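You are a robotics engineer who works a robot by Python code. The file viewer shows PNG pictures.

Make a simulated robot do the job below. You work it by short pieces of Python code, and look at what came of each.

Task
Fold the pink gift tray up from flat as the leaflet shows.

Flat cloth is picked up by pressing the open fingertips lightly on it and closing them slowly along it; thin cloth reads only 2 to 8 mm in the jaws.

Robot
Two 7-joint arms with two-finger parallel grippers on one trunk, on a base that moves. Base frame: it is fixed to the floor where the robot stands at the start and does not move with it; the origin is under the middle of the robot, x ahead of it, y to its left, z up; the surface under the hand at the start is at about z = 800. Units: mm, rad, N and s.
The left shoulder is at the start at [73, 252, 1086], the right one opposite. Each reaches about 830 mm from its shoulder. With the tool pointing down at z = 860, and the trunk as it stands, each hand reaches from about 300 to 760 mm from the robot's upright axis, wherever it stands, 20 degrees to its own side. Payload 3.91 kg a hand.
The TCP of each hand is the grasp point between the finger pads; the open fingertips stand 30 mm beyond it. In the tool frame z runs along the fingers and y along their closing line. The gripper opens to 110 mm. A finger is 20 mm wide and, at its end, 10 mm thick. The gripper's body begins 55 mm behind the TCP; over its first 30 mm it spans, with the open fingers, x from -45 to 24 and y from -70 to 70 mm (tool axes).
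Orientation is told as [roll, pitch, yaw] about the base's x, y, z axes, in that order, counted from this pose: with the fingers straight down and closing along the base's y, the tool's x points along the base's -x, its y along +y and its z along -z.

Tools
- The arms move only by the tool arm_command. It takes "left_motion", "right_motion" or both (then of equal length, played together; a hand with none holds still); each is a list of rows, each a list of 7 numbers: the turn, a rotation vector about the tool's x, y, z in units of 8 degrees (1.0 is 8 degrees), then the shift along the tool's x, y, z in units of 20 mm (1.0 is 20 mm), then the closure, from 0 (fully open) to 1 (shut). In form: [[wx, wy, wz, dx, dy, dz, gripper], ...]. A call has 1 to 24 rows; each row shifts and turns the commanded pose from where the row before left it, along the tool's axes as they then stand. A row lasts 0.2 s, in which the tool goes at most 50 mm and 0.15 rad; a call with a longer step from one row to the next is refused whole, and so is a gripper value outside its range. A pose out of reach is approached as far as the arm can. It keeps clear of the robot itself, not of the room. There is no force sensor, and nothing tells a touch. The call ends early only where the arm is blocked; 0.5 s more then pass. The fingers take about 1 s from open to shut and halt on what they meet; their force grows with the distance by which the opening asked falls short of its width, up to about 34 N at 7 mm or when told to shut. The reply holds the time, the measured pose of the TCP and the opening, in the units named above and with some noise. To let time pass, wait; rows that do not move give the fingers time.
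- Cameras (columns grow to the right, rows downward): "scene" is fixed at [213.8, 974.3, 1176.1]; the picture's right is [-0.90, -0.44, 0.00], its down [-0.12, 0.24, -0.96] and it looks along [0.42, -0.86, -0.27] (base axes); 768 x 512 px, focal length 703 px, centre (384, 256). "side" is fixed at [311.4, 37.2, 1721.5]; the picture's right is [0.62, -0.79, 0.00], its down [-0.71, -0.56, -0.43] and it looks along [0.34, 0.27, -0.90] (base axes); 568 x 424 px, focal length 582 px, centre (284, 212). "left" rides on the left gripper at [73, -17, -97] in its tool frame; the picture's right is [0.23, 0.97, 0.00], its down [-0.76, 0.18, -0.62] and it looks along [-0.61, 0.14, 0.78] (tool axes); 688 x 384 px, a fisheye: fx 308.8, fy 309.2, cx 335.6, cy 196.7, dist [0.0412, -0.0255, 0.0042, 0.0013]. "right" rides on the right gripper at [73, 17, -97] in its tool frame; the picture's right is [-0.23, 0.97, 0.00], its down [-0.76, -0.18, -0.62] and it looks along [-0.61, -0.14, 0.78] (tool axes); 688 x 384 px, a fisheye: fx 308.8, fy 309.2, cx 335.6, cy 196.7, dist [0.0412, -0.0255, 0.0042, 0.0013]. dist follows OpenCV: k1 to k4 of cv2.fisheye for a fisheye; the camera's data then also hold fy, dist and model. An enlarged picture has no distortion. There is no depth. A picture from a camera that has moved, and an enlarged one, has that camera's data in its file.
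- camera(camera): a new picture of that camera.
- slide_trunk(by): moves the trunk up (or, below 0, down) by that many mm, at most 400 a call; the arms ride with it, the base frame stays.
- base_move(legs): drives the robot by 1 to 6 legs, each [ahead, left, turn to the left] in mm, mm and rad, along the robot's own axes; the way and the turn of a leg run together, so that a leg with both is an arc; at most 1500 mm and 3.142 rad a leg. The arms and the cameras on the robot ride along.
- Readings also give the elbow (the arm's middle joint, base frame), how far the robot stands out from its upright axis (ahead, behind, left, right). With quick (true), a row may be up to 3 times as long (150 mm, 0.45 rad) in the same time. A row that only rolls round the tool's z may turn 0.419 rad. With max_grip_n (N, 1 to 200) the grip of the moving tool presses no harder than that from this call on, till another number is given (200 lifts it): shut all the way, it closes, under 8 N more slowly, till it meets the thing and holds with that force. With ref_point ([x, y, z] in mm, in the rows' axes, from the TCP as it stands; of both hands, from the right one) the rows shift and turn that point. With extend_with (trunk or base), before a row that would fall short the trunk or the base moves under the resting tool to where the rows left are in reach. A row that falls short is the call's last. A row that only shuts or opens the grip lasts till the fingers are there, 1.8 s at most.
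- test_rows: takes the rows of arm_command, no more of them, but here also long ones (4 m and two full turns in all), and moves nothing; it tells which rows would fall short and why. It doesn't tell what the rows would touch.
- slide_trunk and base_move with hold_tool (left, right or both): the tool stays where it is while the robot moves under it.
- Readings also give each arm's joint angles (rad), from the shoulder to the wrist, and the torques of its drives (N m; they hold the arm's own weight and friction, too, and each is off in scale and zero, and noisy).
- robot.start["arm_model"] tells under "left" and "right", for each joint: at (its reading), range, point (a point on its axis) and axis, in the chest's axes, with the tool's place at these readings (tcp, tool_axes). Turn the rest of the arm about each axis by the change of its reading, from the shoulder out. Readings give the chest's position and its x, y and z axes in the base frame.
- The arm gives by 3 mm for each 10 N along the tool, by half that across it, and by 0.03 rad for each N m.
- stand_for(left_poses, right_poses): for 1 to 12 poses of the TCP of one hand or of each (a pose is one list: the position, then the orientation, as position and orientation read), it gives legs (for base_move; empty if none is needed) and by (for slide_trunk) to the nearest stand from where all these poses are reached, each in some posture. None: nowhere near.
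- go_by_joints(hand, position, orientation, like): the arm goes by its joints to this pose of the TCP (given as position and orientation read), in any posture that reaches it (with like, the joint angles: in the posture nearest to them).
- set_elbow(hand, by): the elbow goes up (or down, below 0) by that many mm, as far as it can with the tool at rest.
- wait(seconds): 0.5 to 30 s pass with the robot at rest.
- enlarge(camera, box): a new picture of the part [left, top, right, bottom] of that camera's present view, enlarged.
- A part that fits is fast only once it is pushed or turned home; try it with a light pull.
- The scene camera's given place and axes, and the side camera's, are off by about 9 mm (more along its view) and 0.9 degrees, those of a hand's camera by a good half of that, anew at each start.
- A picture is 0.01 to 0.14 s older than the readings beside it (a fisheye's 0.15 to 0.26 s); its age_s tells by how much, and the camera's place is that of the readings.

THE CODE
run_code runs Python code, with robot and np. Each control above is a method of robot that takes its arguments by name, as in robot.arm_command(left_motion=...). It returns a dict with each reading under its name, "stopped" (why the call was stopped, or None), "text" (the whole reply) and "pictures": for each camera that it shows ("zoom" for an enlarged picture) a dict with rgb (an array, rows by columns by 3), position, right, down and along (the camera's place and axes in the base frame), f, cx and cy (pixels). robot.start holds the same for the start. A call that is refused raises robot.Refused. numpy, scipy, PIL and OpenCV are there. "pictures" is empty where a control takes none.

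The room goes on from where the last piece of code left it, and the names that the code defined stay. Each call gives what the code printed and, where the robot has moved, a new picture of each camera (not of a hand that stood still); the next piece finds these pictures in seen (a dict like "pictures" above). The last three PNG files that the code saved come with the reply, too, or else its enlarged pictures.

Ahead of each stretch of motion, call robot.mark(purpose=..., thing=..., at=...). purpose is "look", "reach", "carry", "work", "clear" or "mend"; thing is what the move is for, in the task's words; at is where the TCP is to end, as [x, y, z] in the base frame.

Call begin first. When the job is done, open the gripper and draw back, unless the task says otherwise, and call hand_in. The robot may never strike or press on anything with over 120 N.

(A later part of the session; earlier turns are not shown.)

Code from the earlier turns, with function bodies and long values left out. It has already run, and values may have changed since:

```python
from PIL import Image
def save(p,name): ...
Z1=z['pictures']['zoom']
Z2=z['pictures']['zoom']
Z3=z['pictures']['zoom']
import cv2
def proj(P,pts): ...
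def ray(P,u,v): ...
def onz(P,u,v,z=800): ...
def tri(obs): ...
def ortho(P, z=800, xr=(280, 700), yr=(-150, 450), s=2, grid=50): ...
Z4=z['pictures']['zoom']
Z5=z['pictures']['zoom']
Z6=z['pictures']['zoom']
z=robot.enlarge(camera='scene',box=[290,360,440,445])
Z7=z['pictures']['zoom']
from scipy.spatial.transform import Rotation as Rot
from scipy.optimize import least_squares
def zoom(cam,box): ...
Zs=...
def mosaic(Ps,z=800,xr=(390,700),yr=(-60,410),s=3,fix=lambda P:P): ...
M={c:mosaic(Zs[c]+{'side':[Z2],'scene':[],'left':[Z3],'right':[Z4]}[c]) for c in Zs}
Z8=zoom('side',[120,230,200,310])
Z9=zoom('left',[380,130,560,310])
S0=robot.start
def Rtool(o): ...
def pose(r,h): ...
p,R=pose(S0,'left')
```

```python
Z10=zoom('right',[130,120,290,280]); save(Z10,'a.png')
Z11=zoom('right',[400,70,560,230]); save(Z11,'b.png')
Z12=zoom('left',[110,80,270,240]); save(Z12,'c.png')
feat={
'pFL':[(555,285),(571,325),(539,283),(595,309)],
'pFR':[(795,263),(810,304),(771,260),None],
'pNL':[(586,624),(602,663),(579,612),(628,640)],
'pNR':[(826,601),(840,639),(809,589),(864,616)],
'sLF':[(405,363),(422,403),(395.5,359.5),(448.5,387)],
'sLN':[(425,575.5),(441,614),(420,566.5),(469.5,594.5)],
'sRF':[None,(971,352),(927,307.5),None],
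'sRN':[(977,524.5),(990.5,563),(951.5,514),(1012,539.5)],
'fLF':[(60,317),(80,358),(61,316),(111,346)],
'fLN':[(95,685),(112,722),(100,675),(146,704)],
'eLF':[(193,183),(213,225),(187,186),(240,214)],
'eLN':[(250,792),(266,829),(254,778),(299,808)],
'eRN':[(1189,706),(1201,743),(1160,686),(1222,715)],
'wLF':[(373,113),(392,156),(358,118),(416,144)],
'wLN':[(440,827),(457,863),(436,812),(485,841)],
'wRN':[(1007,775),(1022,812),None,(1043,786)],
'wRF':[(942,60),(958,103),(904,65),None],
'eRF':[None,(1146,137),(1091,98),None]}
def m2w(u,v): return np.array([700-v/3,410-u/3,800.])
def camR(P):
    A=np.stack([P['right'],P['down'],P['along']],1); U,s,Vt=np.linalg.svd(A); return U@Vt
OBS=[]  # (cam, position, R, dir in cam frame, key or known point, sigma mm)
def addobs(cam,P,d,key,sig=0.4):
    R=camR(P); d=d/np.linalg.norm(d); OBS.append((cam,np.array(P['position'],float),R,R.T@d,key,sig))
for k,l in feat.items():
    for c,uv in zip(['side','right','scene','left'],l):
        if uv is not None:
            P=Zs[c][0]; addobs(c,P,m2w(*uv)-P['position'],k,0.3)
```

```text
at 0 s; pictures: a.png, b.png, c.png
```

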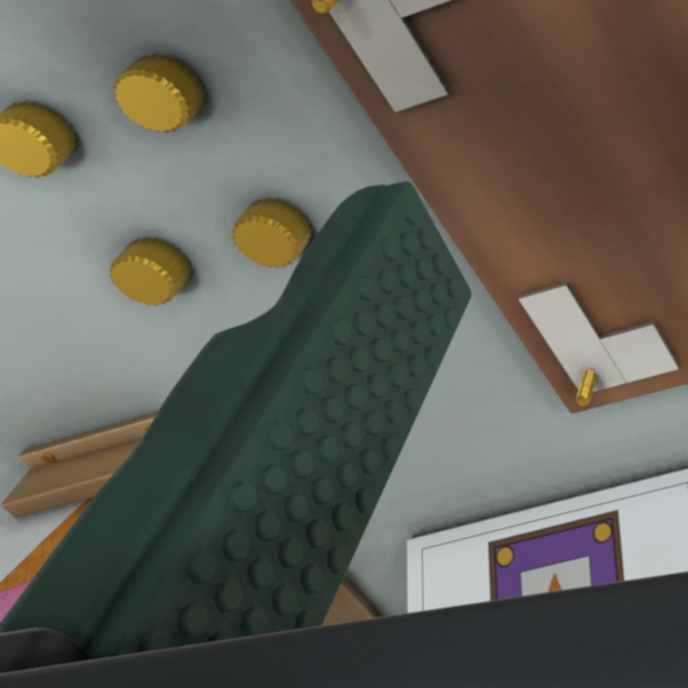

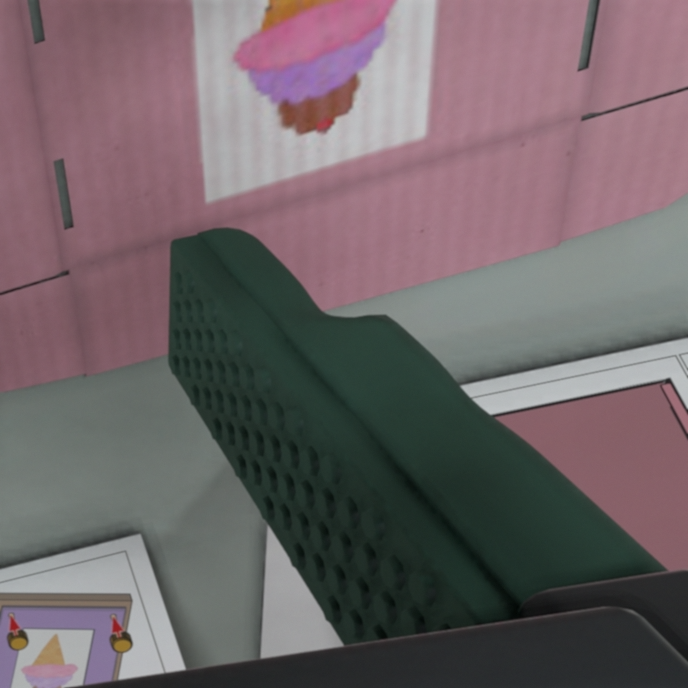

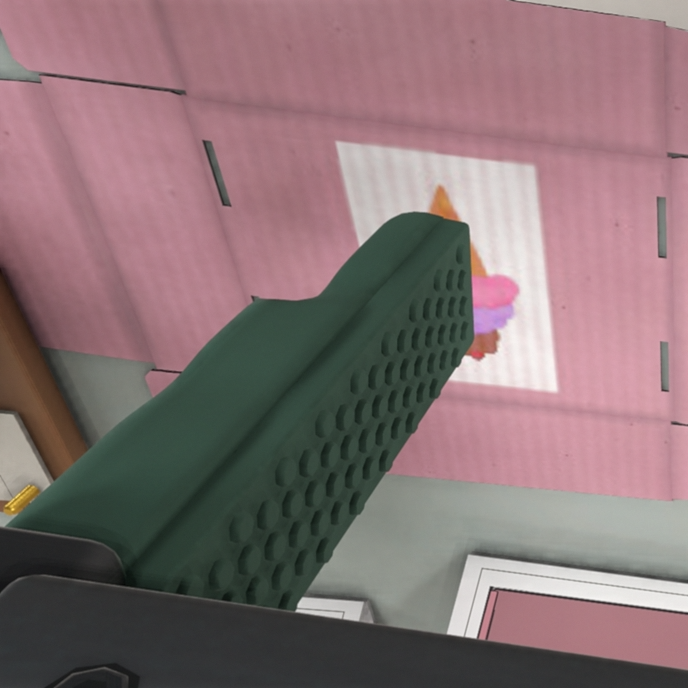

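```python
def fing(cam,P,uv,h,sx,sy,r=S0,sig=0.5):
    p,R=pose(r,h); w=r[h+'_grip_width']/2
    addobs(cam,P,ray(P,*uv),('F',p,R,sx,sy,w),sig)
fing('left',Z9,(149,146),'left',1,1);fing('left',Z9,(106,234),'left',-1,1)
fing('left',Z12,(469,224),'left',1,-1);fing('left',Z12,(474,342),'left',-1,-1)
fing('right',Z10,(411,181),'right',1,-1);fing('right',Z10,(472,294),'right',-1,-1)
fing('right',Z11,(171,240),'right',1,1);fing('right',Z11,(168,366),'right',-1,1)
fing('scene',Z5,(425,381),'left',-1,-1,sig=0.8);fing('scene',Z5,(511,387),'left',1,-1,sig=0.8)
fing('scene',Z5,(409,304),'right',1,-1,sig=1.0)
cams=['side','right','scene','left']; keys=list(feat)
def solve(extra_z=None):
    def unpack(x):
        C={c:x[6*i:6*i+6] for i,c in enumerate(cams)}; o=24
        zt=x[o]; fx,fz,fy=x[o+1:o+4]; o+=4
        Pt={k:np.array([x[o+2*i],x[o+2*i+1],zt]) for i,k in enumerate(keys)}
        return C,zt,(fx,fz,fy),Pt
    def res(x):
        C,zt,(fx,fz,fy),Pt=unpack(x); r=[]
        for cam,pos,R,dc,key,sig in OBS:
            c=C[cam]; R2=R@Rot.from_rotvec(c[:3]).as_matrix(); p2=pos+R@c[3:]
            X=Pt[key] if isinstance(key,str) else key[1]+key[2]@np.array([key[3]*fx,key[4]*(key[5]+fy),fz])
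            r+=list(np.cross(R2@dc,X-p2)/sig)
        for c in cams:
            k=1 if c in('side','scene') else 0.55
            r+=list(C[c][:3]/(0.0157*k/1.5))+list(C[c][3:]/(np.array([5,5,8])*k))
        r+=[(fx-9.7)/0.5,(fz-30)/0.7,fy/0.7,(zt-801.6)/10]
        if extra_z is not None: r.append((zt-extra_z)/0.3)
        return np.array(r)
    x0=np.concatenate([np.zeros(24),[800,10,30,0]]+[m2w(*[u for u in feat[k] if u][0])[:2] for k in keys])
    s=least_squares(res,x0,x_scale='jac'); cov=np.linalg.inv(s.jac.T@s.jac)
    return unpack(s.x),s,np.sqrt(np.diag(cov))
(CAL,zt,ff,Pt),s,sd=solve()
print(2*s.cost,len(s.fun),zt,sd[24],ff,sd[28:30])
for c in cams: print(c,np.degrees(CAL[c][:3]).round(2),CAL[c][3:].round(1))
def fix(P,cam):
    Q=dict(P); R=camR(P); c=CAL[cam]; R2=R@Rot.from_rotvec(c[:3]).as_matrix()
    Q['position']=P['position']+R@c[3:]; Q['right'],Q['down'],Q['along']=R2.T; return Q
c0=(Pt['sLF']+Pt['sLN']+Pt['sRF']+Pt['sRN'])/4
eu=(Pt['sLF']+Pt['sLN']-Pt['sRF']-Pt['sRN']); eu/=np.linalg.norm(eu); ev=np.array([eu[1],-eu[0],0])
print(c0,eu,np.degrees(np.arctan2(ev[1],ev[0])))
LOC={k:np.array([(Pt[k]-c0)@eu,(Pt[k]-c0)@ev]) for k in keys}
for k in keys: print(k,Pt[k].round(1),LOC[k].round(1))
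```

```text
56.322748812014694 256 799.2411847962728 1.1671264144891755 (np.float64(9.76554912358785), np.float64(29.753126580416055), np.float64(0.36324673140276337)) [0.74304028 0.53858654]
side [-0.36 -0.26 -0.23] [2.6 4.5 9.1]
right [-0.19  0.28 -0.19] [2.2 1.4 6.2]
scene [0.46 0.25 0.23] [ 9.9  5.5 -5.5]
left [-0.27  0.2   0.18] [ 8.1 -0.9 -3.1]
[543.98671651 175.2673016  799.2411848 ] [-0.09765464  0.99522036  0.        ] 5.604129860345529
pFL [596.  220.3 799.2] [39.8 56.2]
pFR [603.6 141.3 799.2] [-39.6  56. ]
pNL [484.5 209.4 799.2] [ 39.8 -55.9]
pNR [492.5 130.5 799.2] [-39.5 -55.6]
sLF [570.  269.5 799.2] [91.3 35.1]
sLN [500.1 262.6 799.2] [ 91.2 -35.1]
sRF [587.8  87.9 799.2] [-91.2  35.1]
sRN [518.   81.  799.2] [-91.3 -35.1]
fLF [584.4 383.1 799.2] [202.9  60.5]
fLN [463.7 371.3 799.2] [202.9 -60.8]
eLF [628.7 339.5 799.2] [155.2 100.3]
eLN [428.7 320.  799.2] [ 155.3 -100.6]
eRN [459.   11.  799.2] [-155.2 -100.6]
wLF [652.  280.4 799.2] [ 94.1 117.8]
wLN [417.5 257.3 799.2] [  94.  -117.8]
wRN [435.6  70.5 799.2] [ -93.7 -118.1]
wRF [670.6  93.1 799.2] [-94.1 118. ]
eRF [659.3  30.4 799.2] [-155.5  100.6]
at 0 s; pictures: none, as the robot has not moved
```

```python
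ez=np.array([0,0,1.])
def orthoL(P,c,eu,z,ur=(-230,230),vr=(-140,140),s=3,grid=20):
    ev=np.array([eu[1],-eu[0],0])
    us=np.arange(ur[1],ur[0],-1/s); vs=np.arange(vr[1],vr[0],-1/s)
    V,U=np.meshgrid(vs,us,indexing='ij')
    X=np.array([c[0],c[1],z])+U[...,None]*eu+V[...,None]*ev
    uv=proj(P,X).astype(np.float32)
    im=np.ascontiguousarray(cv2.remap(P['rgb'],uv[...,0],uv[...,1],cv2.INTER_CUBIC))
    if grid:
        for v in range(int(np.ceil(vr[0]/grid)*grid),int(vr[1]),grid):
            r=int(round((vr[1]-v)*s)); cv2.putText(im,str(v),(2,r+4),0,0.4,(255,255,0),1)
            for u in range(int(np.ceil(ur[0]/grid)*grid),int(ur[1]),grid):
                cv2.drawMarker(im,(int(round((ur[1]-u)*s)),r),(0,255,255),cv2.MARKER_CROSS,3,1)
        for u in range(int(np.ceil(ur[0]/grid)*grid),int(ur[1]),grid):
            cv2.putText(im,str(u),(int((ur[1]-u)*s)-12,12),0,0.4,(255,255,0),1)
    return im
Image.fromarray(orthoL(fix(Zs['side'][0],'side'),c0,eu,zt,(60,220),(-130,130),5,10)).save('a.png')
Zw=zoom('side',[100,0,568,424])
Image.fromarray(orthoL(fix(Zw,'side'),c0,eu,zt-1.6,(-300,520),(-160,400),1.5,50)).save('b.png')
sc=fix(S0['pictures']['scene'],'scene'); si=fix(S0['pictures']['side'],'side')
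def loc(X): return np.array([(X-c0)@eu,(X-c0)@ev,X[2]-zt]).round(1)
for a,b in [((305,331),(368,224)),((75,486),(180,104)),((212,144),(447,70))]:
    X,e=tri([(sc,*a),(si,*b)]); print(X.round(1),loc(X),np.round(e,1))
```

```text
[716.7 174.6 801.3] [-17.6 171.9   2. ] [0.8 0.8]
[699.8 594.2 803. ] [401.7 196.    3.7] [1. 1.]
[ 858.2  181.  1063.4] [-25.  313.3 264.1] [2.3 2.3]
at 0 s; pictures: a.png, b.png
```

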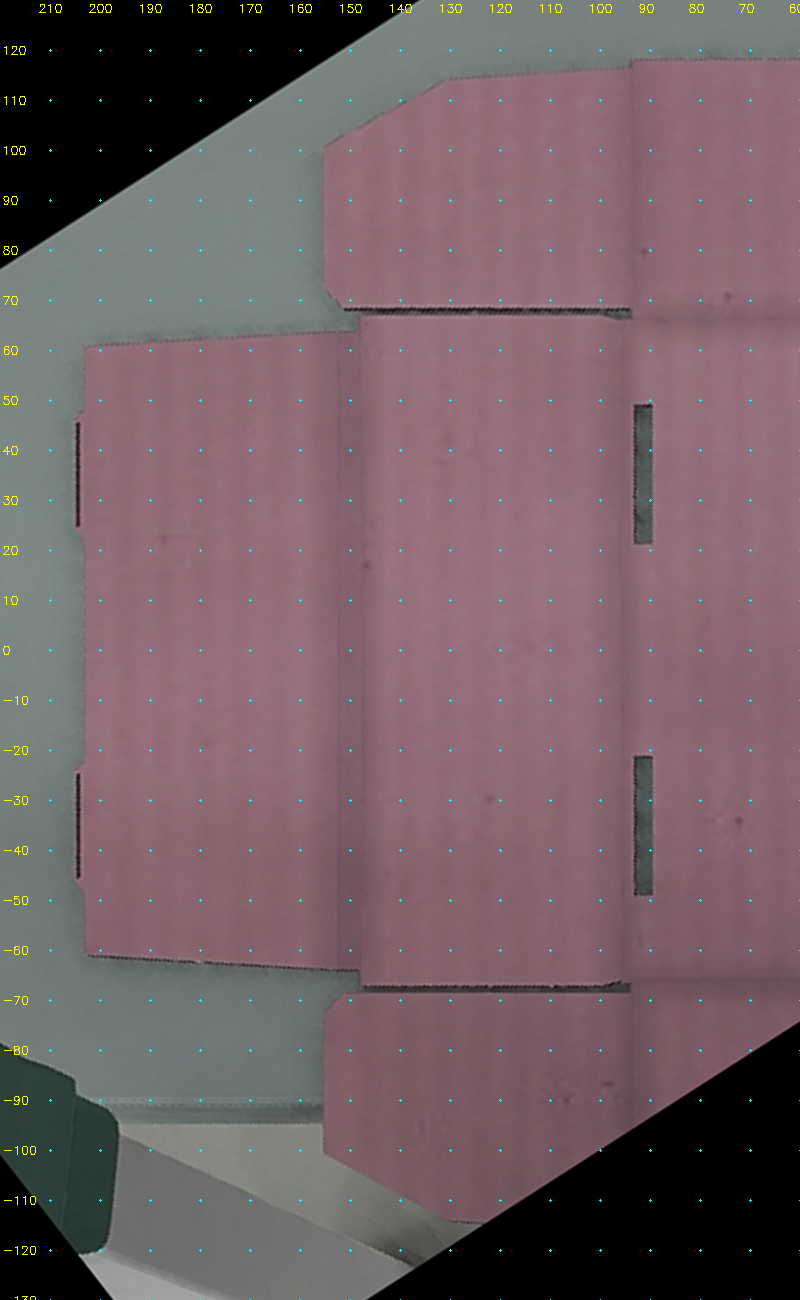

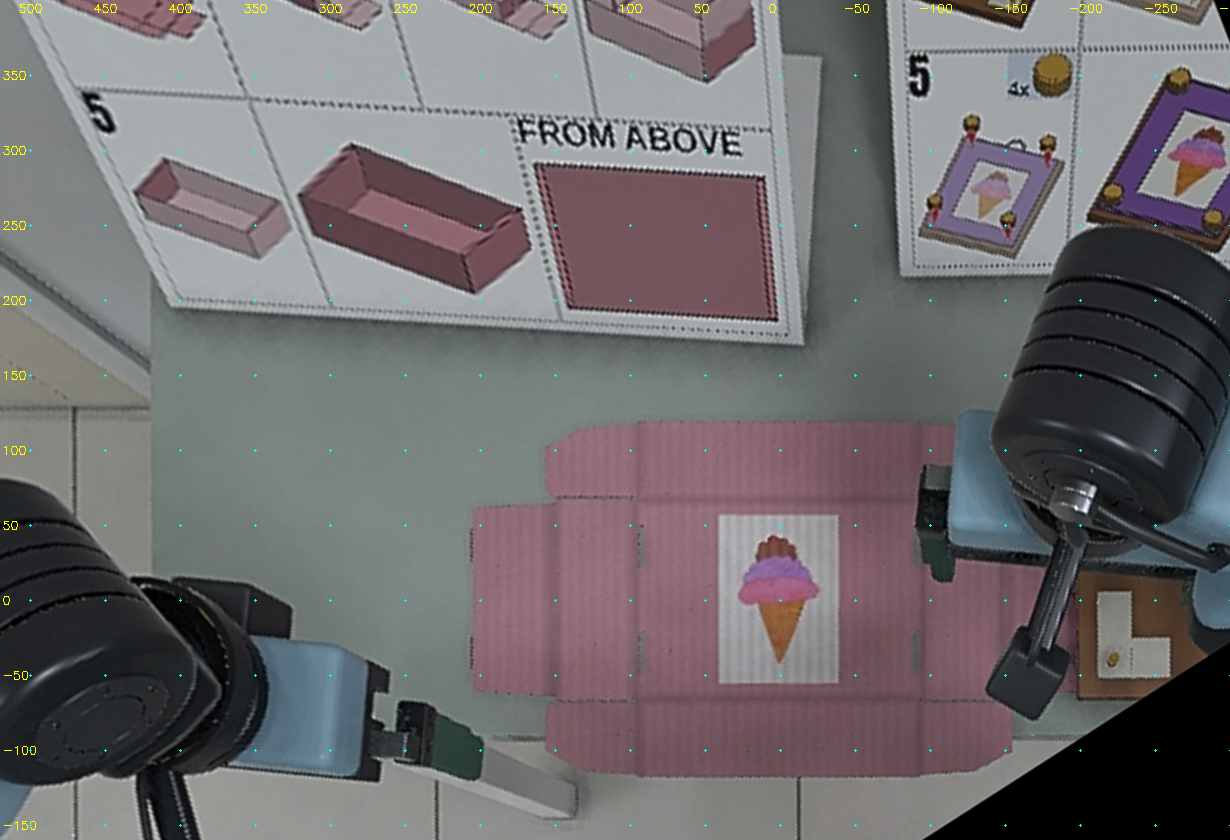

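```python
AM=S0['arm_model']
def fk(h,q,chest):
    m=AM[h]; T=np.eye(4); pts=[]
    for i in range(7):
        a=np.array(m['axis'][i]); a/=np.linalg.norm(a); p=np.array(m['point'][i])
        pts.append((T@np.append(p,1))[:3])
        R=Rot.from_rotvec(a*(q[i]-m['at'][i])).as_matrix(); A=np.eye(4); A[:3,:3]=R; A[:3,3]=p-R@p; T=T@A
    tcp=(T@np.append(m['tcp'],1))[:3]; Rt=T[:3,:3]@np.array(m['tool_axes']).T
    cp,cR=chest
    return cp+cR@tcp,cR@Rt,[cp+cR@p for p in pts]
def chest_of(r): return np.array(r['chest position']),np.array(r['chest axes']).T
print(fk('left',S0['left_joint angles'],chest_of(S0))[:2])
def ik(h,p,R,chest,q0):
    rg=np.array(AM[h]['range']); mid=rg.mean(1); hw=(rg[:,1]-rg[:,0])/2
    def f(q):
        a,b,_=fk(h,q,chest)
        return np.concatenate([(a-p),200*Rot.from_matrix(b@R.T).as_rotvec(),1.0*((q-mid)/hw)**3,0.3*(q-q0)])
    s=least_squares(f,np.clip(q0,rg[:,0]+.01,rg[:,1]-.01),bounds=(rg[:,0],rg[:,1]))
    q=s.x; return q,np.linalg.norm(s.fun[:6]),np.minimum(q-rg[:,0],rg[:,1]-q).min()
ev=np.array([eu[1],-eu[0],0]); PSI=np.arctan2(ev[1],ev[0])
class Fr:
    def __init__(s,c,psi): s.c=np.array(c,float); s.psi=psi; s.ev=np.array([np.cos(psi),np.sin(psi),0]); s.eu=np.array([-np.sin(psi),np.cos(psi),0])
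    def p(s,u,v,z): return s.c+u*s.eu+v*s.ev+z*ez
    def l(s,X): d=np.asarray(X)-s.c; return np.stack([d@s.eu,d@s.ev,d@ez],-1)
    def R(s,yaw=0,lu=0,lv=0):
        # lu: the wrist leans toward +u by lu degrees; lv: toward +v
        return Rot.from_rotvec(s.eu*np.radians(lv)).as_matrix()@Rot.from_rotvec(-s.ev*np.radians(lu)).as_matrix()@Rtool([0,0,s.psi+np.radians(yaw)])
B0=Fr(c0,PSI); B1=Fr(c0+60*eu,PSI)
print(B1.R(0,30,0)[:,2],B1.R(0,0,30)[:,2],B1.R(-90)[:,0])
def keyposes(sg):
    return [((sg*35,66,30),(-90*sg,0,0)),((sg*35,-66,30),(-90*sg,0,0)),((sg*35,20,60),(-90*sg,0,0)),((sg*150,40,50),(-90*sg,0,0)),((sg*150,-40,50),(-90*sg,0,0)),((sg*175,0,30),(0,0,0)),((sg*90,0,120),(0,0,0)),((sg*93,0,40),(0,0,0)),((sg*55,0,30),(-90*sg,30*sg,0))]
for (bx,by,hd,dz) in [(0,185,5.6,0),(30,185,5.6,0),(30,185,5.6,60),(0,200,0,0)]:
    cp,cR=chest_of(S0); Rz=Rot.from_euler('z',hd,degrees=True).as_matrix()
    ch=(np.array([bx,by,dz])+Rz@(cp-np.array([-4.2,-1.6,0])),Rz@cR)
    print('stand',bx,by,hd,dz)
    for h,sg in(('left',1),('right',-1)):
        q=np.array(S0[h+'_joint angles']); out=[]
        for pp,oo in keyposes(sg):
            q,e,mg=ik(h,B1.p(*pp),B1.R(*oo),ch,q); out.append((round(e,1),round(mg,2)))
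            if bx==30 and dz==0: print('   ',h,pp,oo,q.round(2),fk(h,q,ch)[2][3].round(0))
        print(h,[(float(a),float(b)) for a,b in out])
```

```text
(array([ 388.63160521,  330.40623338, 1097.84898144]), array([[-1.00004638e+00, -1.54738483e-03, -1.84235623e-04],
       [-1.50635733e-03,  9.99998994e-01, -6.40762747e-04],
       [ 1.85280747e-04, -5.89078048e-04, -1.00004700e+00]]))
[ 0.04882732 -0.49761018 -0.8660254 ] [-0.49761018 -0.04882732 -0.8660254 ] [-0.09765464  0.99522036  0.        ]
stand 0 185 5.6 0
left [(100.5, 0.0), (60.8, 0.0), (82.1, 0.0), (18.9, 0.0), (0.0, 0.0), (0.0, 0.0), (39.0, 0.0), (38.2, 0.0), (6.0, 0.0)]
right [(86.0, 0.0), (34.7, 0.0), (72.2, 0.0), (84.0, 0.0), (57.1, 0.0), (0.0, 0.67), (0.0, 0.5), (0.0, 0.59), (52.4, 0.0)]
stand 30 185 5.6 0
    left (35, 66, 30) (-90, 0, 0) [-1.15  2.57  1.53  1.74  1.43 -1.19 -0.4 ] [ 360.  628. 1050.]
    left (35, -66, 30) (-90, 0, 0) [-1.15  2.57  1.49  2.04  1.4  -1.31 -0.09] [ 360.  628. 1049.]
    left (35, 20, 60) (-90, 0, 0) [-1.13  2.57  1.57  1.84  1.46 -1.3  -0.3 ] [ 361.  628. 1057.]
    left (150, 40, 50) (-90, 0, 0) [-1.13  2.57  1.57  1.64  1.48 -1.51 -0.5 ] [ 361.  628. 1057.]
    left (150, -40, 50) (-90, 0, 0) [-0.82  2.53  1.16  1.96  1.63 -1.25 -0.28] [ 349.  641. 1136.]
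    left (175, 0, 30) (0, 0, 0) [-0.84  2.53  1.11  1.81  1.65 -1.2   1.14] [ 350.  641. 1129.]
    left (90, 0, 120) (0, 0, 0) [-0.98  2.57  1.57  1.84  1.61 -1.49  1.26] [ 362.  629. 1102.]
    left (93, 0, 40) (0, 0, 0) [-1.15  2.57  1.55  1.83  1.44 -1.42  1.26] [ 360.  628. 1051.]
    left (55, 0, 30) (-90, 30, 0) [-1.    2.57  1.24  1.76  1.81 -0.79 -0.53] [ 362.  630. 1087.]
left [(87.3, 0.0), (53.7, 0.0), (70.9, 0.0), (4.3, 0.0), (0.0, 0.04), (0.0, 0.04), (27.8, 0.0), (26.8, 0.0), (0.0, 0.0)]
    right (-35, 66, 30) (90, 0, 0) [ 2.47  0.11 -2.3   1.67 -1.57  0.83 -3.  ] [ 451.  -40. 1186.]
    right (-35, -66, 30) (90, 0, 0) [ 2.35  0.26 -2.04  1.94 -1.57  1.12 -3.  ] [ 459.  -84. 1151.]
    right (-35, 20, 60) (90, 0, 0) [ 2.43  0.22 -2.09  1.79 -1.57  1.07 -3.  ] [ 454.  -73. 1176.]
    right (-150, 40, 50) (90, 0, 0) [ 2.7   0.26 -2.57  1.95 -1.63  0.63 -3.  ] [ 423.  -97. 1246.]
    right (-150, -40, 50) (90, 0, 0) [ 2.77  0.28 -2.57  2.14 -1.58  0.64 -3.  ] [ 411. -106. 1265.]
    right (-175, 0, 30) (0, 0, 0) [ 2.16  0.66 -1.84  1.81 -1.59  1.33 -2.  ] [ 429. -212. 1092.]
    right (-90, 0, 120) (0, 0, 0) [ 2.25  0.46 -1.69  1.73 -1.45  1.5  -1.89] [ 452. -148. 1128.]
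    right (-93, 0, 40) (0, 0, 0) [ 2.1   0.46 -1.73  1.72 -1.6   1.41 -1.88] [ 454. -148. 1079.]
    right (-55, 0, 30) (90, -30, 0) [ 2.61  0.27 -2.57  1.95 -1.65  0.1  -3.  ] [ 436. -102. 1220.]
right [(74.7, 0.0), (22.3, 0.0), (60.3, 0.0), (73.7, 0.0), (46.8, 0.0), (0.0, 0.67), (0.0, 0.51), (0.0, 0.6), (42.1, 0.0)]
stand 30 185 5.6 60
left [(95.3, 0.0), (61.4, 0.0), (75.4, 0.0), (9.9, 0.0), (0.0, 0.01), (0.0, 0.01), (28.2, 0.0), (33.5, 0.0), (5.1, 0.0)]
right [(68.2, 0.0), (17.2, 0.0), (53.6, 0.0), (63.8, 0.0), (35.4, 0.0), (0.0, 0.71), (0.0, 0.57), (0.0, 0.66), (34.4, 0.0)]
stand 0 200 0 0
left [(70.5, 0.0), (37.7, 0.0), (54.3, 0.0), (0.0, 0.01), (0.0, 0.09), (0.0, 0.1), (11.4, 0.0), (10.4, 0.0), (0.0, 0.05)]
right [(94.8, 0.0), (44.6, 0.0), (81.6, 0.0), (91.8, 0.0), (65.3, 0.0), (0.0, 0.68), (0.0, 0.51), (0.0, 0.6), (60.4, 0.0)]
at 0 s; pictures: none, as the robot has not moved
```

```python
def chest_at(bx,by,hd,dz=0):
    cp,cR=chest_of(S0); Rz=Rot.from_euler('z',hd,degrees=True).as_matrix()
    return (np.array([bx,by,dz])+Rz@(cp-np.array([-4.2,-1.6,0])),Rz@cR)
ch=chest_at(10,183,5.6)
rng=np.random.default_rng(0)
for h,sg in(('left',1),('right',-1)):
    rg=np.array(AM[h]['range']); sols=[]
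    for t in range(25):
        q=rng.uniform(rg[:,0],rg[:,1])
        for k in range(4): q,e,mg=ik(h,B1.p(sg*90,0,60),B1.R(-45*sg),ch,q)
        if e<1 and not any(np.abs(q-s).max()<0.5 for s in sols): sols.append(q)
    for q0 in sols:
        q=q0; out=[]
        for pp,oo in keyposes(sg):
            q,e,mg=ik(h,B1.p(*pp),B1.R(*oo),ch,q); out.append(round(float(mg-e),2))
        print(h,q0.round(2),fk(h,q0,ch)[2][3].round(0),out)
```

```text
left [ 2.13  0.43 -1.71  1.64 -1.56  1.44 -2.72] [ 366.  584. 1089.] [-82.3, -30.48, -68.18, -80.3, -53.39, 0.67, 0.5, 0.59, -48.68]
left [ 2.09  0.43 -1.66  1.64  1.55 -1.48  0.42] [ 366.  585. 1079.] [0.54, 0.56, 0.52, 0.53, 0.53, 0.55, 0.46, 0.55, 0.83]
right [ 2.09  0.44 -1.66  1.64  1.55 -1.48  0.42] [ 437. -141. 1079.] [0.54, 0.56, 0.52, 0.53, 0.53, 0.55, 0.46, 0.55, 0.83]
right [ 2.13  0.43 -1.71  1.64 -1.56  1.44 -2.72] [ 437. -140. 1089.] [-82.3, -30.58, -68.26, -80.42, -53.54, 0.67, 0.5, 0.59, -48.81]
at 0 s; pictures: none, as the robot has not moved
```

```python
def orthoP(P,o,a,b,ar,br,s=3,grid=20):
    A,Bv=np.meshgrid(np.arange(ar[0],ar[1],1/s),np.arange(br[0],br[1],1/s))
    uv=proj(P,o+A[...,None]*a+Bv[...,None]*b).astype(np.float32)
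    im=np.ascontiguousarray(cv2.remap(P['rgb'],uv[...,0],uv[...,1],cv2.INTER_CUBIC))
    for y in range(int(np.ceil(br[0]/grid)*grid),int(br[1]),grid):
        r=int((y-br[0])*s); cv2.putText(im,str(y),(2,r+4),0,0.4,(255,255,0),1)
        for x in range(int(np.ceil(ar[0]/grid)*grid),int(ar[1]),grid): cv2.drawMarker(im,(int((x-ar[0])*s),r),(0,255,255),cv2.MARKER_CROSS,3,1)
    for x in range(int(np.ceil(ar[0]/grid)*grid),int(ar[1]),grid): cv2.putText(im,str(x),(int((x-ar[0])*s)-12,12),0,0.4,(255,255,0),1)
    return im
p,R=pose(S0,'left')
Zh=fix(zoom('scene',[400,0,700,200]),'scene')
Image.fromarray(orthoP(Zh,p,R[:,0],R[:,2],(-90,130),(-160,45),4)).save('a.png')
save(zoom('side',[0,100,200,310]),'b.png')
# finger profile from the left hand camera, on the finger's side face (tool x=+10)
Image.fromarray(orthoP(fix(Z9,'left'),p+10*R[:,0],R[:,1],R[:,2],(45,85),(-50,40),8,5)).save('c.png')
```

```text
at 0 s; pictures: a.png, b.png, c.png
```

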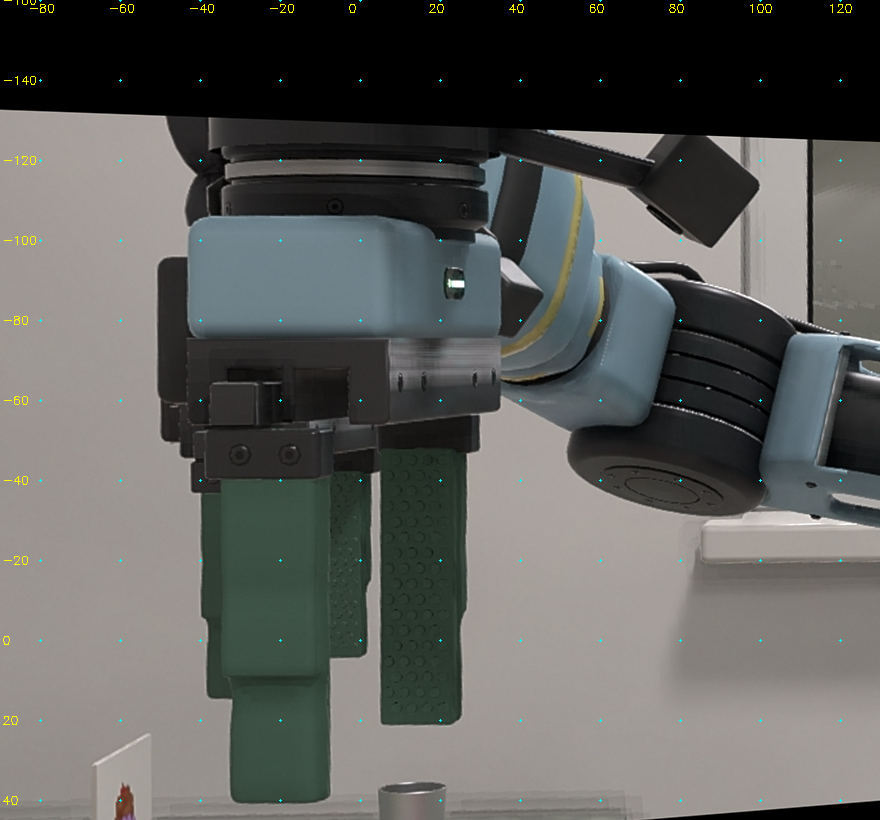

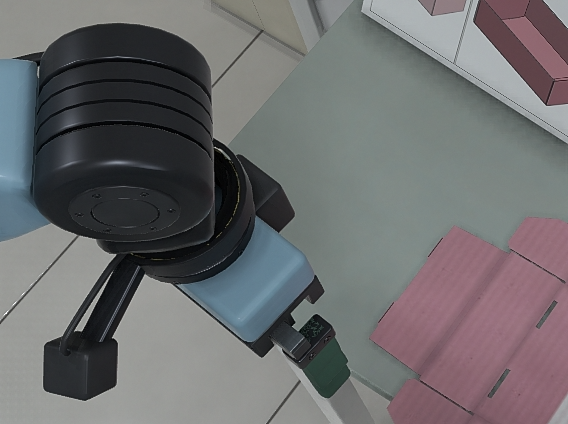

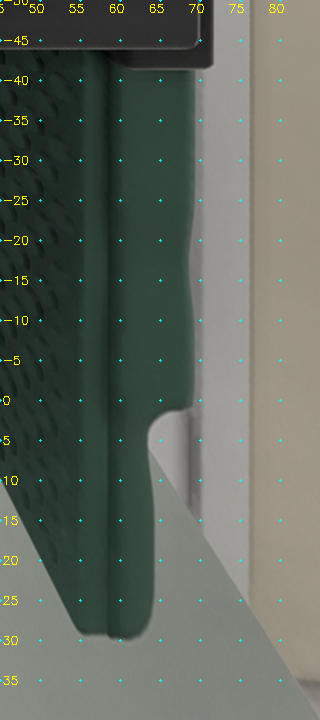

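```python
QW=np.array([2.09,0.43,-1.66,1.64,1.55,-1.48,0.0])
def rpy(R): return Rot.from_matrix(R@np.diag([-1.,1,-1])).as_euler('xyz')
for h,p,R in [('left',B1.p(90,-60,190),B1.R(-90)),('right',B0.p(-70,0,190),B0.R(90))]:
    q,e,mg=ik(h,p,R,ch,QW); print(h,p.round(),rpy(R).round(3),q.round(2),e,mg)
    q0=np.array(S0[h+'_joint angles'])
    for t in np.linspace(0,1,11):
        a,b,pts=fk(h,q0+(q-q0)*t,ch); print('  ',a.round(),(a+30*b[:,2]).round(),pts[3].round(),pts[5].round())
```

```text
left [470. 319. 989.] [ 0.     0.    -1.473] [ 2.35  0.49 -1.58  1.85  1.8  -1.61 -0.21] 0.002693027420783953 0.39442233972141727
   [ 369.  552. 1098.] [ 369.  552. 1068.] [ 110.  719. 1267.] [ 369.  552. 1288.]
   [ 359.  602. 1089.] [ 361.  599. 1059.] [  69.  746. 1226.] [ 348.  623. 1277.]
   [ 355.  631. 1065.] [ 358.  623. 1036.] [  48.  764. 1174.] [ 334.  676. 1249.]
   [ 362.  634. 1034.] [ 366.  624. 1007.] [  51.  775. 1119.] [ 337.  704. 1210.]
   [ 381.  614. 1006.] [385. 600. 980.] [  76.  776. 1070.] [ 358.  704. 1171.]
   [408. 573. 986.] [410. 556. 961.] [ 119.  768. 1035.] [ 393.  677. 1144.]
   [433. 516. 978.] [433. 499. 953.] [ 174.  751. 1020.] [ 432.  625. 1134.]
   [452. 454. 978.] [450. 438. 953.] [ 233.  725. 1028.] [ 464.  554. 1140.]
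   [462. 395. 983.] [459. 382. 956.] [ 286.  690. 1056.] [ 481.  473. 1155.]
   [465. 347. 986.] [463. 340. 957.] [ 326.  649. 1102.] [ 482.  391. 1170.]
   [470. 319. 989.] [470. 319. 959.] [ 348.  602. 1159.] [ 470.  319. 1179.]
right [551. 106. 989.] [0.    0.    1.669] [ 2.34  0.53 -1.6   1.66  1.77 -1.64 -0.44] 0.003050560627542581 0.3717976191373811
   [ 521.  233. 1075.] [ 521.  233. 1045.] [ 441.  -40. 1144.] [ 521.  233. 1265.]
   [ 480.  290. 1086.] [ 473.  300. 1059.] [ 442.  -53. 1145.] [ 525.  222. 1258.]
   [ 449.  335. 1130.] [ 437.  354. 1111.] [ 441.  -66. 1147.] [ 529.  211. 1250.]
   [ 449.  362. 1192.] [ 436.  388. 1184.] [ 440.  -80. 1148.] [ 533.  199. 1242.]
   [ 487.  371. 1246.] [ 479.  399. 1248.] [ 439.  -93. 1150.] [ 536.  187. 1234.]
   [ 554.  360. 1268.] [ 556.  389. 1274.] [ 437. -107. 1151.] [ 540.  175. 1226.]
   [ 625.  331. 1243.] [ 638.  358. 1247.] [ 435. -120. 1152.] [ 543.  162. 1217.]
   [ 672.  287. 1178.] [ 692.  309. 1173.] [ 432. -133. 1152.] [ 545.  148. 1208.]
   [ 673.  232. 1094.] [ 693.  247. 1078.] [ 428. -147. 1153.] [ 548.  134. 1198.]
   [ 627.  170. 1023.] [640. 178. 997.] [ 424. -160. 1153.] [ 550.  120. 1189.]
   [551. 106. 989.] [551. 106. 959.] [ 420. -173. 1153.] [ 551.  106. 1179.]
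at 0 s; pictures: none, as the robot has not moved
```

```python
CMD={}; LAST={'r':S0}
def show(r,hs=('left','right'),F=None):
    F=F or B
    s='t=%.1f stopped=%s'%(r['time_s'],r['stopped'])
    for h in hs:
        p,R=pose(r,h); s+='\n %s loc %s w %.1f'%(h,F.l(p).round(1),r[h+'_grip_width'])
        if h in CMD: s+=' err %s rot %s'%((F.l(p)-F.l(CMD[h][0])).round(1),np.degrees(Rot.from_matrix(R@CMD[h][1].T).as_rotvec()).round(1))
        s+=' tq %s'%(r[h+'_joint torques'],)
    print(s)
def sync(r,h,w=None):
    p,R=pose(r,h); CMD[h]=(p,R,CMD[h][2] if (w is None and h in CMD) else (110 if w is None else w))
def seg(a,b,n):
    rv=Rot.from_matrix(a[1].T@b[1]).as_rotvec()
    return [(a[0]+(b[0]-a[0])*t,a[1]@Rot.from_rotvec(rv*t).as_matrix(),a[2]+(b[2]-a[2])*t) for t in np.arange(1,n+1)/n]
def path(h,wps,start=None):
    # wps: (position, R, width, mm per row)
    cur=start or CMD[h]; out=[]
    for p,R,w,st in wps:
        R=cur[1] if R is None else R; w=cur[2] if w is None else w
        ang=np.linalg.norm(Rot.from_matrix(cur[1].T@R).as_rotvec())
        n=max(1,int(np.ceil(max(np.linalg.norm(p-cur[0])/st,ang/0.14)-1e-6)))
        out+=seg(cur,(np.array(p,float),R,w),n); cur=out[-1]
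    return out
def torows(start,ps):
    rows=[]; cur=start
    for p,R,w in ps:
        rv=Rot.from_matrix(cur[1].T@R).as_rotvec(); d=cur[1].T@(p-cur[0])
        rows.append([float(x) for x in list(np.degrees(rv)/8)+list(d/20)+[np.clip(1-w/110,0,1)]]); cur=(p,R,w)
    return rows
def run(left=None,right=None,test=False,**kw):
    P={h:list(ps) for h,ps in(('left',left),('right',right)) if ps}
    n=max(len(p) for p in P.values())
    for h in P: P[h]+=[P[h][-1]]*(n-len(P[h]))
    if test:
        r=robot.test_rows(**{h+'_motion':torows(CMD[h],P[h])[:24] for h in P}); print(r['text']); return r
    for i in range(0,n,24):
        r=robot.arm_command(**{h+'_motion':torows(CMD[h],P[h][i:i+24]) for h in P},**kw)
        for h in P: CMD[h]=P[h][i:i+24][-1]
        LAST['r']=r
        if r['stopped']: print('STOPPED',r['text']); break
    return r
B=B0
robot.mark(purpose='reach',thing='pink gift tray',at=B0.p(-70,0,190).round().tolist())
r=robot.base_move(legs=[[23.6,183.6,0.094]]); print(r['text'])
if not r['stopped']:
    p,R=B0.p(-70,0,190),B0.R(90,-10)
    q,e,mg=ik('right',p,R,chest_of(r),QW)
    r=robot.go_by_joints(hand='right',position=p.tolist(),orientation=rpy(R).tolist(),like=q.tolist()); print(r['text'])
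    CMD['right']=(p,R,110); sync(r,'left'); show(r)
```

```text
time_s: 2.3
left_position: [367.0, 550.8, 1100.4]
left_orientation: [-0.001, 0.0, 0.099]
left_grip_width: 110.1
left_joint angles: [0.276, 2.138, 0.648, 2.059, 2.206, -1.58, 0.752]
left_joint torques: [9.06, 9.31, 5.86, -3.57, -0.14, 0.04, 0.13]
left_elbow: [104.4, 718.6, 1269.1]
right_position: [520.3, 231.2, 1075.3]
right_orientation: [0.001, -0.001, 0.099]
right_grip_width: 110.0
right_joint angles: [2.25, 0.122, -1.208, 1.375, -1.499, 1.97, -1.847]
right_joint torques: [17.13, 1.5, 7.57, 0.45, 0.05, -0.17, 0.3]
right_elbow: [442.8, -39.8, 1142.6]
trunk travel left (down, up): [-350.0, 164.0]
robot x, y, heading: [19.5, 185.7, 0.093]
stands out: [553.0, 306.0, 603.0, 338.0]
chest position: [70.1, 189.2, 1096.1]
chest axes: [[0.8554, 0.0855, -0.5109], [-0.0991, 0.9951, 0.0006], [0.5085, 0.0501, 0.8596]]
time_s: 8.3
left_position: [368.1, 552.7, 1097.7]
left_orientation: [-0.001, 0.0, 0.099]
left_grip_width: 110.1
left_joint angles: [0.272, 2.138, 0.646, 2.063, 2.203, -1.574, 0.752]
left_joint torques: [9.09, 9.57, 6.07, -3.63, -0.08, 0.06, 0.1]
left_elbow: [109.1, 718.1, 1269.4]
right_position: [550.7, 105.4, 988.8]
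right_orientation: [0.001, -0.175, 1.668]
right_grip_width: 110.0
right_joint angles: [2.285, 0.616, -1.552, 1.689, 1.813, -1.52, -0.485]
right_joint torques: [17.0, 0.55, 7.96, -0.99, 0.04, 0.01, 0.32]
right_elbow: [409.7, -198.1, 1141.2]
trunk travel left (down, up): [-350.0, 164.0]
robot x, y, heading: [19.5, 186.1, 0.093]
stands out: [596.0, 306.0, 604.0, 486.0]
chest position: [69.2, 189.0, 1097.3]
chest axes: [[0.8564, 0.0854, -0.5092], [-0.0992, 0.9951, 0.0], [0.5067, 0.0505, 0.8606]]
t=8.3 stopped=None
 left loc [ 392.8 -138.2  298.5] w 110.1 err [0. 0. 0.] rot [0. 0. 0.] tq [9.09, 9.57, 6.07, -3.63, -0.08, 0.06, 0.1]
 right loc [-7.020e+01 -1.000e-01  1.896e+02] w 110.0 err [-0.2 -0.1 -0.4] rot [ 0.   0.1 -0. ] tq [17.0, 0.55, 7.96, -0.99, 0.04, 0.01, 0.32]
at 8 s; pictures: scene, right, left, side
```

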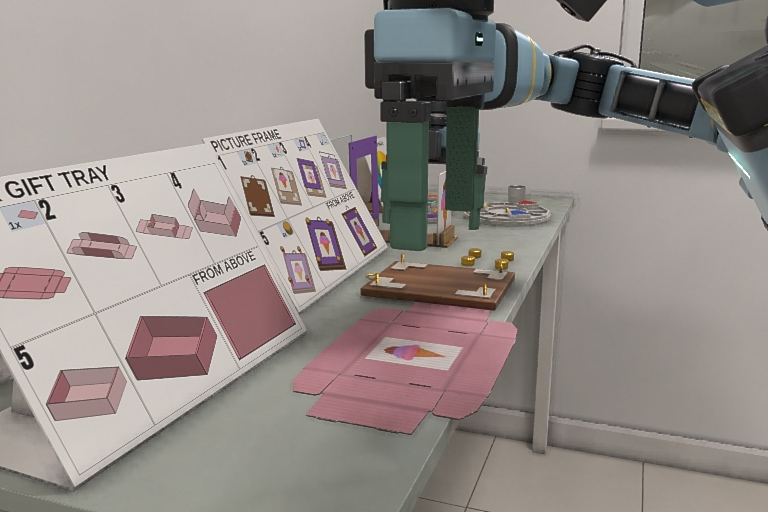

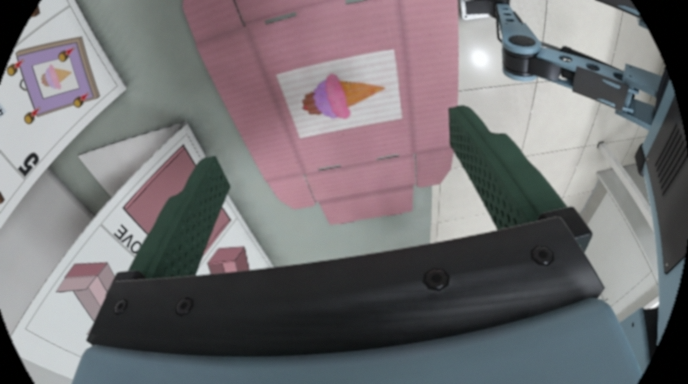

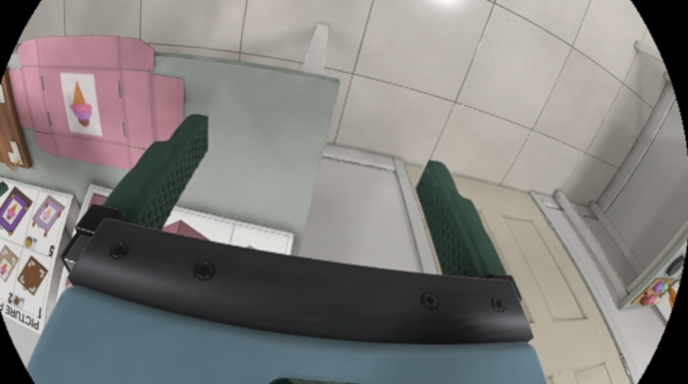

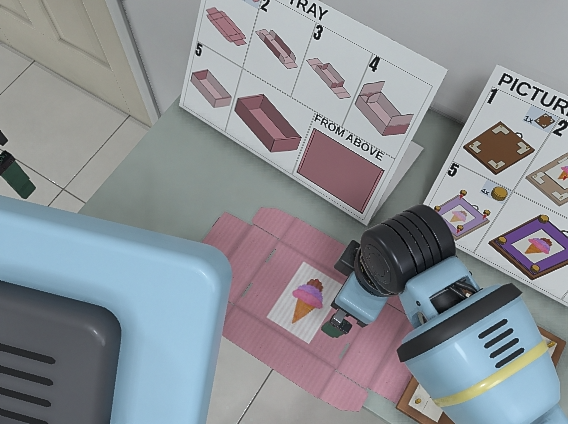

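```python
Za=zoom('right',[200,0,470,230]); Zb=zoom('left',[10,20,200,180])
Image.fromarray(orthoL(fix(Za,'right'),c0,eu,zt,(-130,220),(-125,125),4,10)).save('a.png')
Image.fromarray(orthoL(fix(Zb,'left'),c0,eu,zt,(-130,220),(-125,125),4,10)).save('b.png')
```

```text
at 8 s; pictures: a.png, b.png
```

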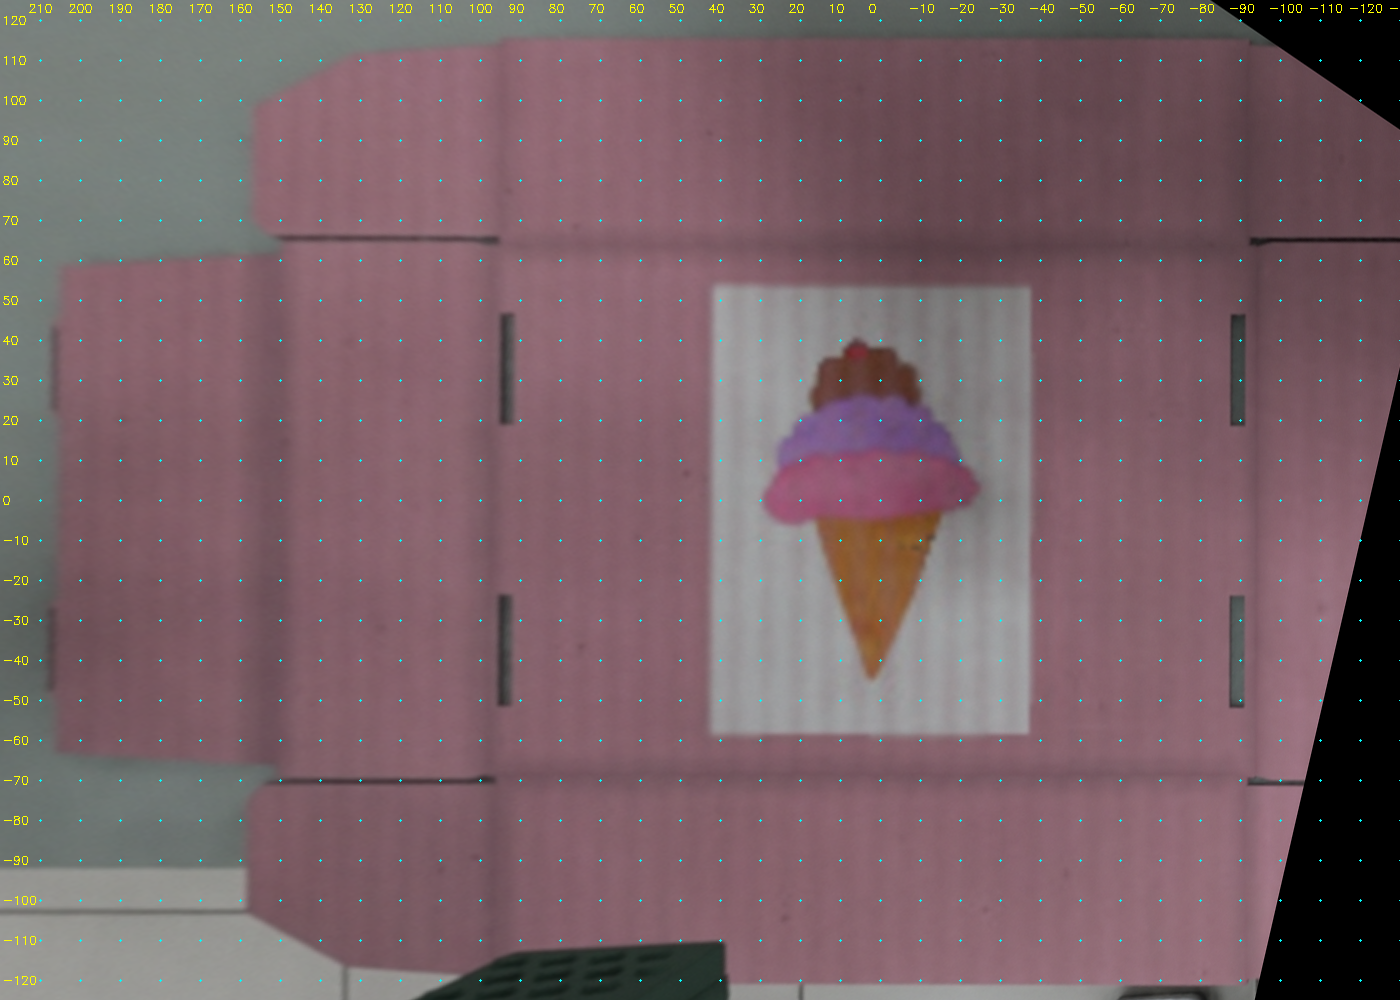

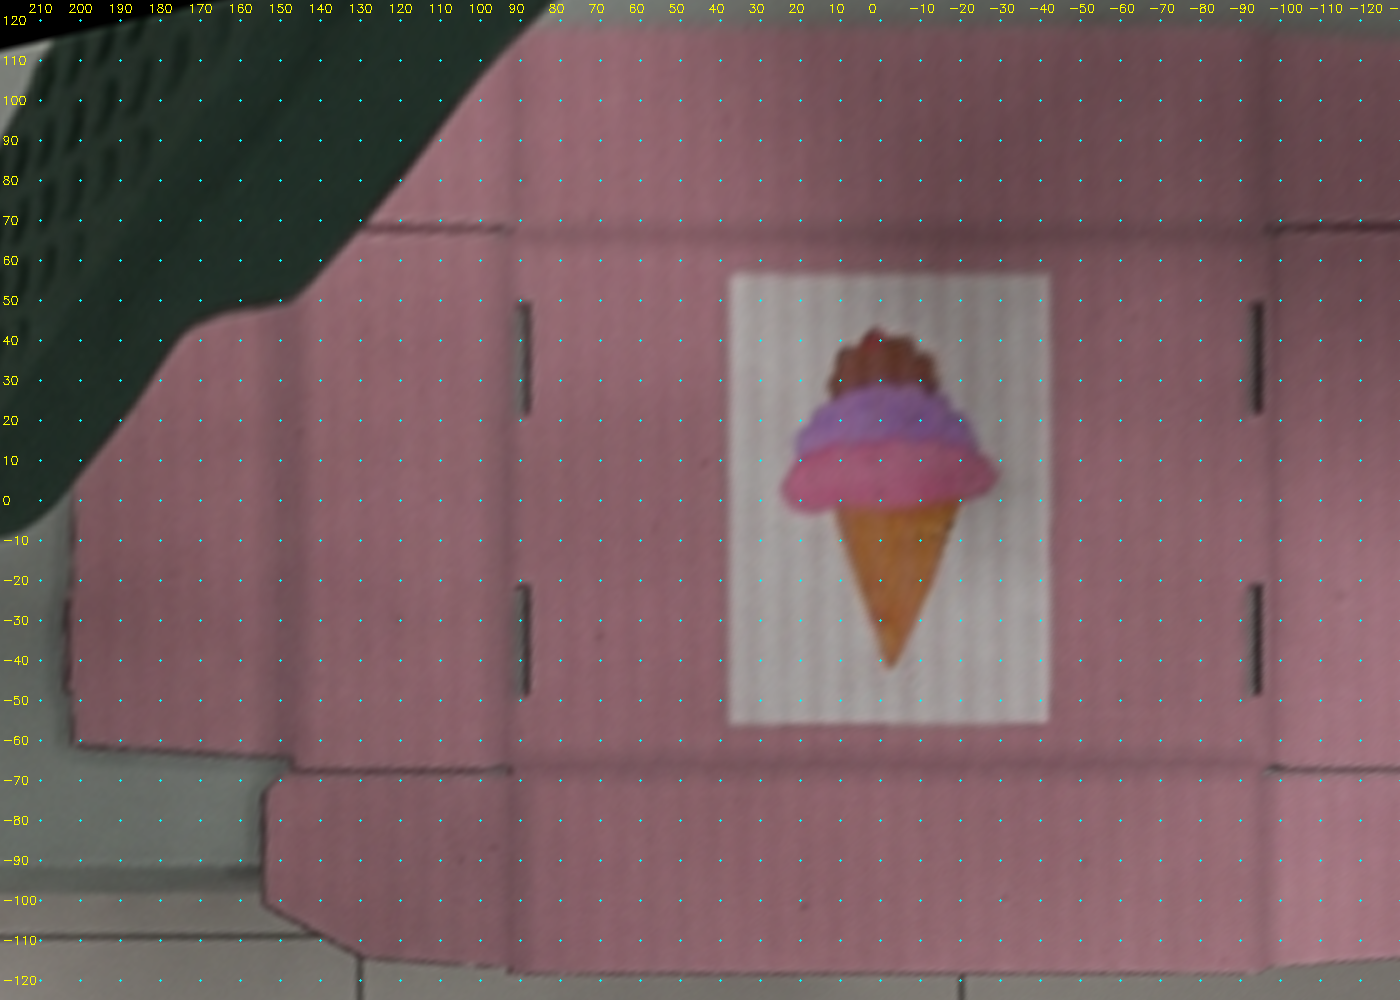

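```python
def o2w(u,v,F=B0,ur1=220,vr1=125,s=4): return F.p(ur1-u/s,vr1-v/s,0)
for k,uv in dict(pFL=(713,285),pFR=(1032,286),pNL=(710,735),pNR=(1030,734),sLF=(507,369),sLN=(505,650),sRF=(1238,370),sRN=(1237,652),eLF=(253,106),eLN=(247,912),fLF=(60,268),fLN=(57,752)).items():
    Q=fix(Za,'right'); addobs('right',Za,ray(Za,*proj(Q,o2w(*uv))),k,0.6)
for k,uv in dict(pFL=(729,274),pFR=(1050,273),pNL=(728,724),pNR=(1050,723),sLF=(524,358),sLN=(523,639),sRF=(1257,357),sRN=(1256,639),eLN=(264,903),fLN=(75,744)).items():
    Q=fix(Zb,'left'); addobs('left',Zb,ray(Zb,*proj(Q,o2w(*uv))),k,1.0)
(CAL,zt,ff,Pt),s,sd=solve()
print(2*s.cost,len(s.fun),zt,sd[24],ff,sd[28:30])
for c in cams: print(c,np.degrees(CAL[c][:3]).round(2),CAL[c][3:].round(1))
c0=(Pt['sLF']+Pt['sLN']+Pt['sRF']+Pt['sRN'])/4
eu=(Pt['sLF']+Pt['sLN']-Pt['sRF']-Pt['sRN']); eu/=np.linalg.norm(eu); ev=np.array([eu[1],-eu[0],0]); PSI=np.arctan2(ev[1],ev[0])
B0=Fr(c0,PSI); B=B0; print(c0,np.degrees(PSI))
LOC={k:B0.l(Pt[k])[:2] for k in keys}; print({k:v.round(1).tolist() for k,v in LOC.items()})
def tcp_for(X,R,t): return np.asarray(X)-R@np.asarray(t,float)
RH=B0.R(90,-20)
p=tcp_for(B0.p(-45,0,6),RH,(9.5,0,29.5)); print(B0.l(p))
ps=path('right',[(p+40*ez,RH,24,30),(p,RH,24,14)])
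run(right=ps,test=True)
```

```text
98.39592687874507 322 801.265277814427 0.8139785951471287 (np.float64(9.837106883174835), np.float64(29.858219586208598), np.float64(0.7017532175016871)) [0.29384135 0.3884573 ]
side [-0.59 -0.31 -0.15] [ 3.   2.3 10.7]
right [ 0.01  0.19 -0.25] [2.3 1.9 5. ]
scene [0.52 0.33 0.2 ] [10.9  5.5 -0.4]
left [-0.13  0.08  0.22] [ 8.  -0.7 -3.2]
[541.84569235 174.55736434 801.26527781] 5.575873327783759
{'pFL': [39.6, 55.9], 'pFR': [-39.5, 55.7], 'pNL': [39.8, -55.6], 'pNR': [-39.3, -55.3], 'sLF': [90.9, 34.9], 'sLN': [90.9, -34.9], 'sRF': [-90.9, 34.9], 'sRN': [-90.9, -34.9], 'fLF': [201.9, 60.1], 'fLN': [202.1, -60.5], 'eLF': [154.4, 99.7], 'eLN': [154.8, -100.1], 'eRN': [-154.6, -100.1], 'wLF': [93.6, 117.1], 'wLN': [93.9, -117.2], 'wRN': [-93.2, -117.5], 'wRF': [-93.8, 117.3], 'eRF': [-154.9, 100.1]}
[-4.61625143e+01  6.38385450e-14  3.69701237e+01]
every row is in reach
at 8 s; pictures: scene, side
```

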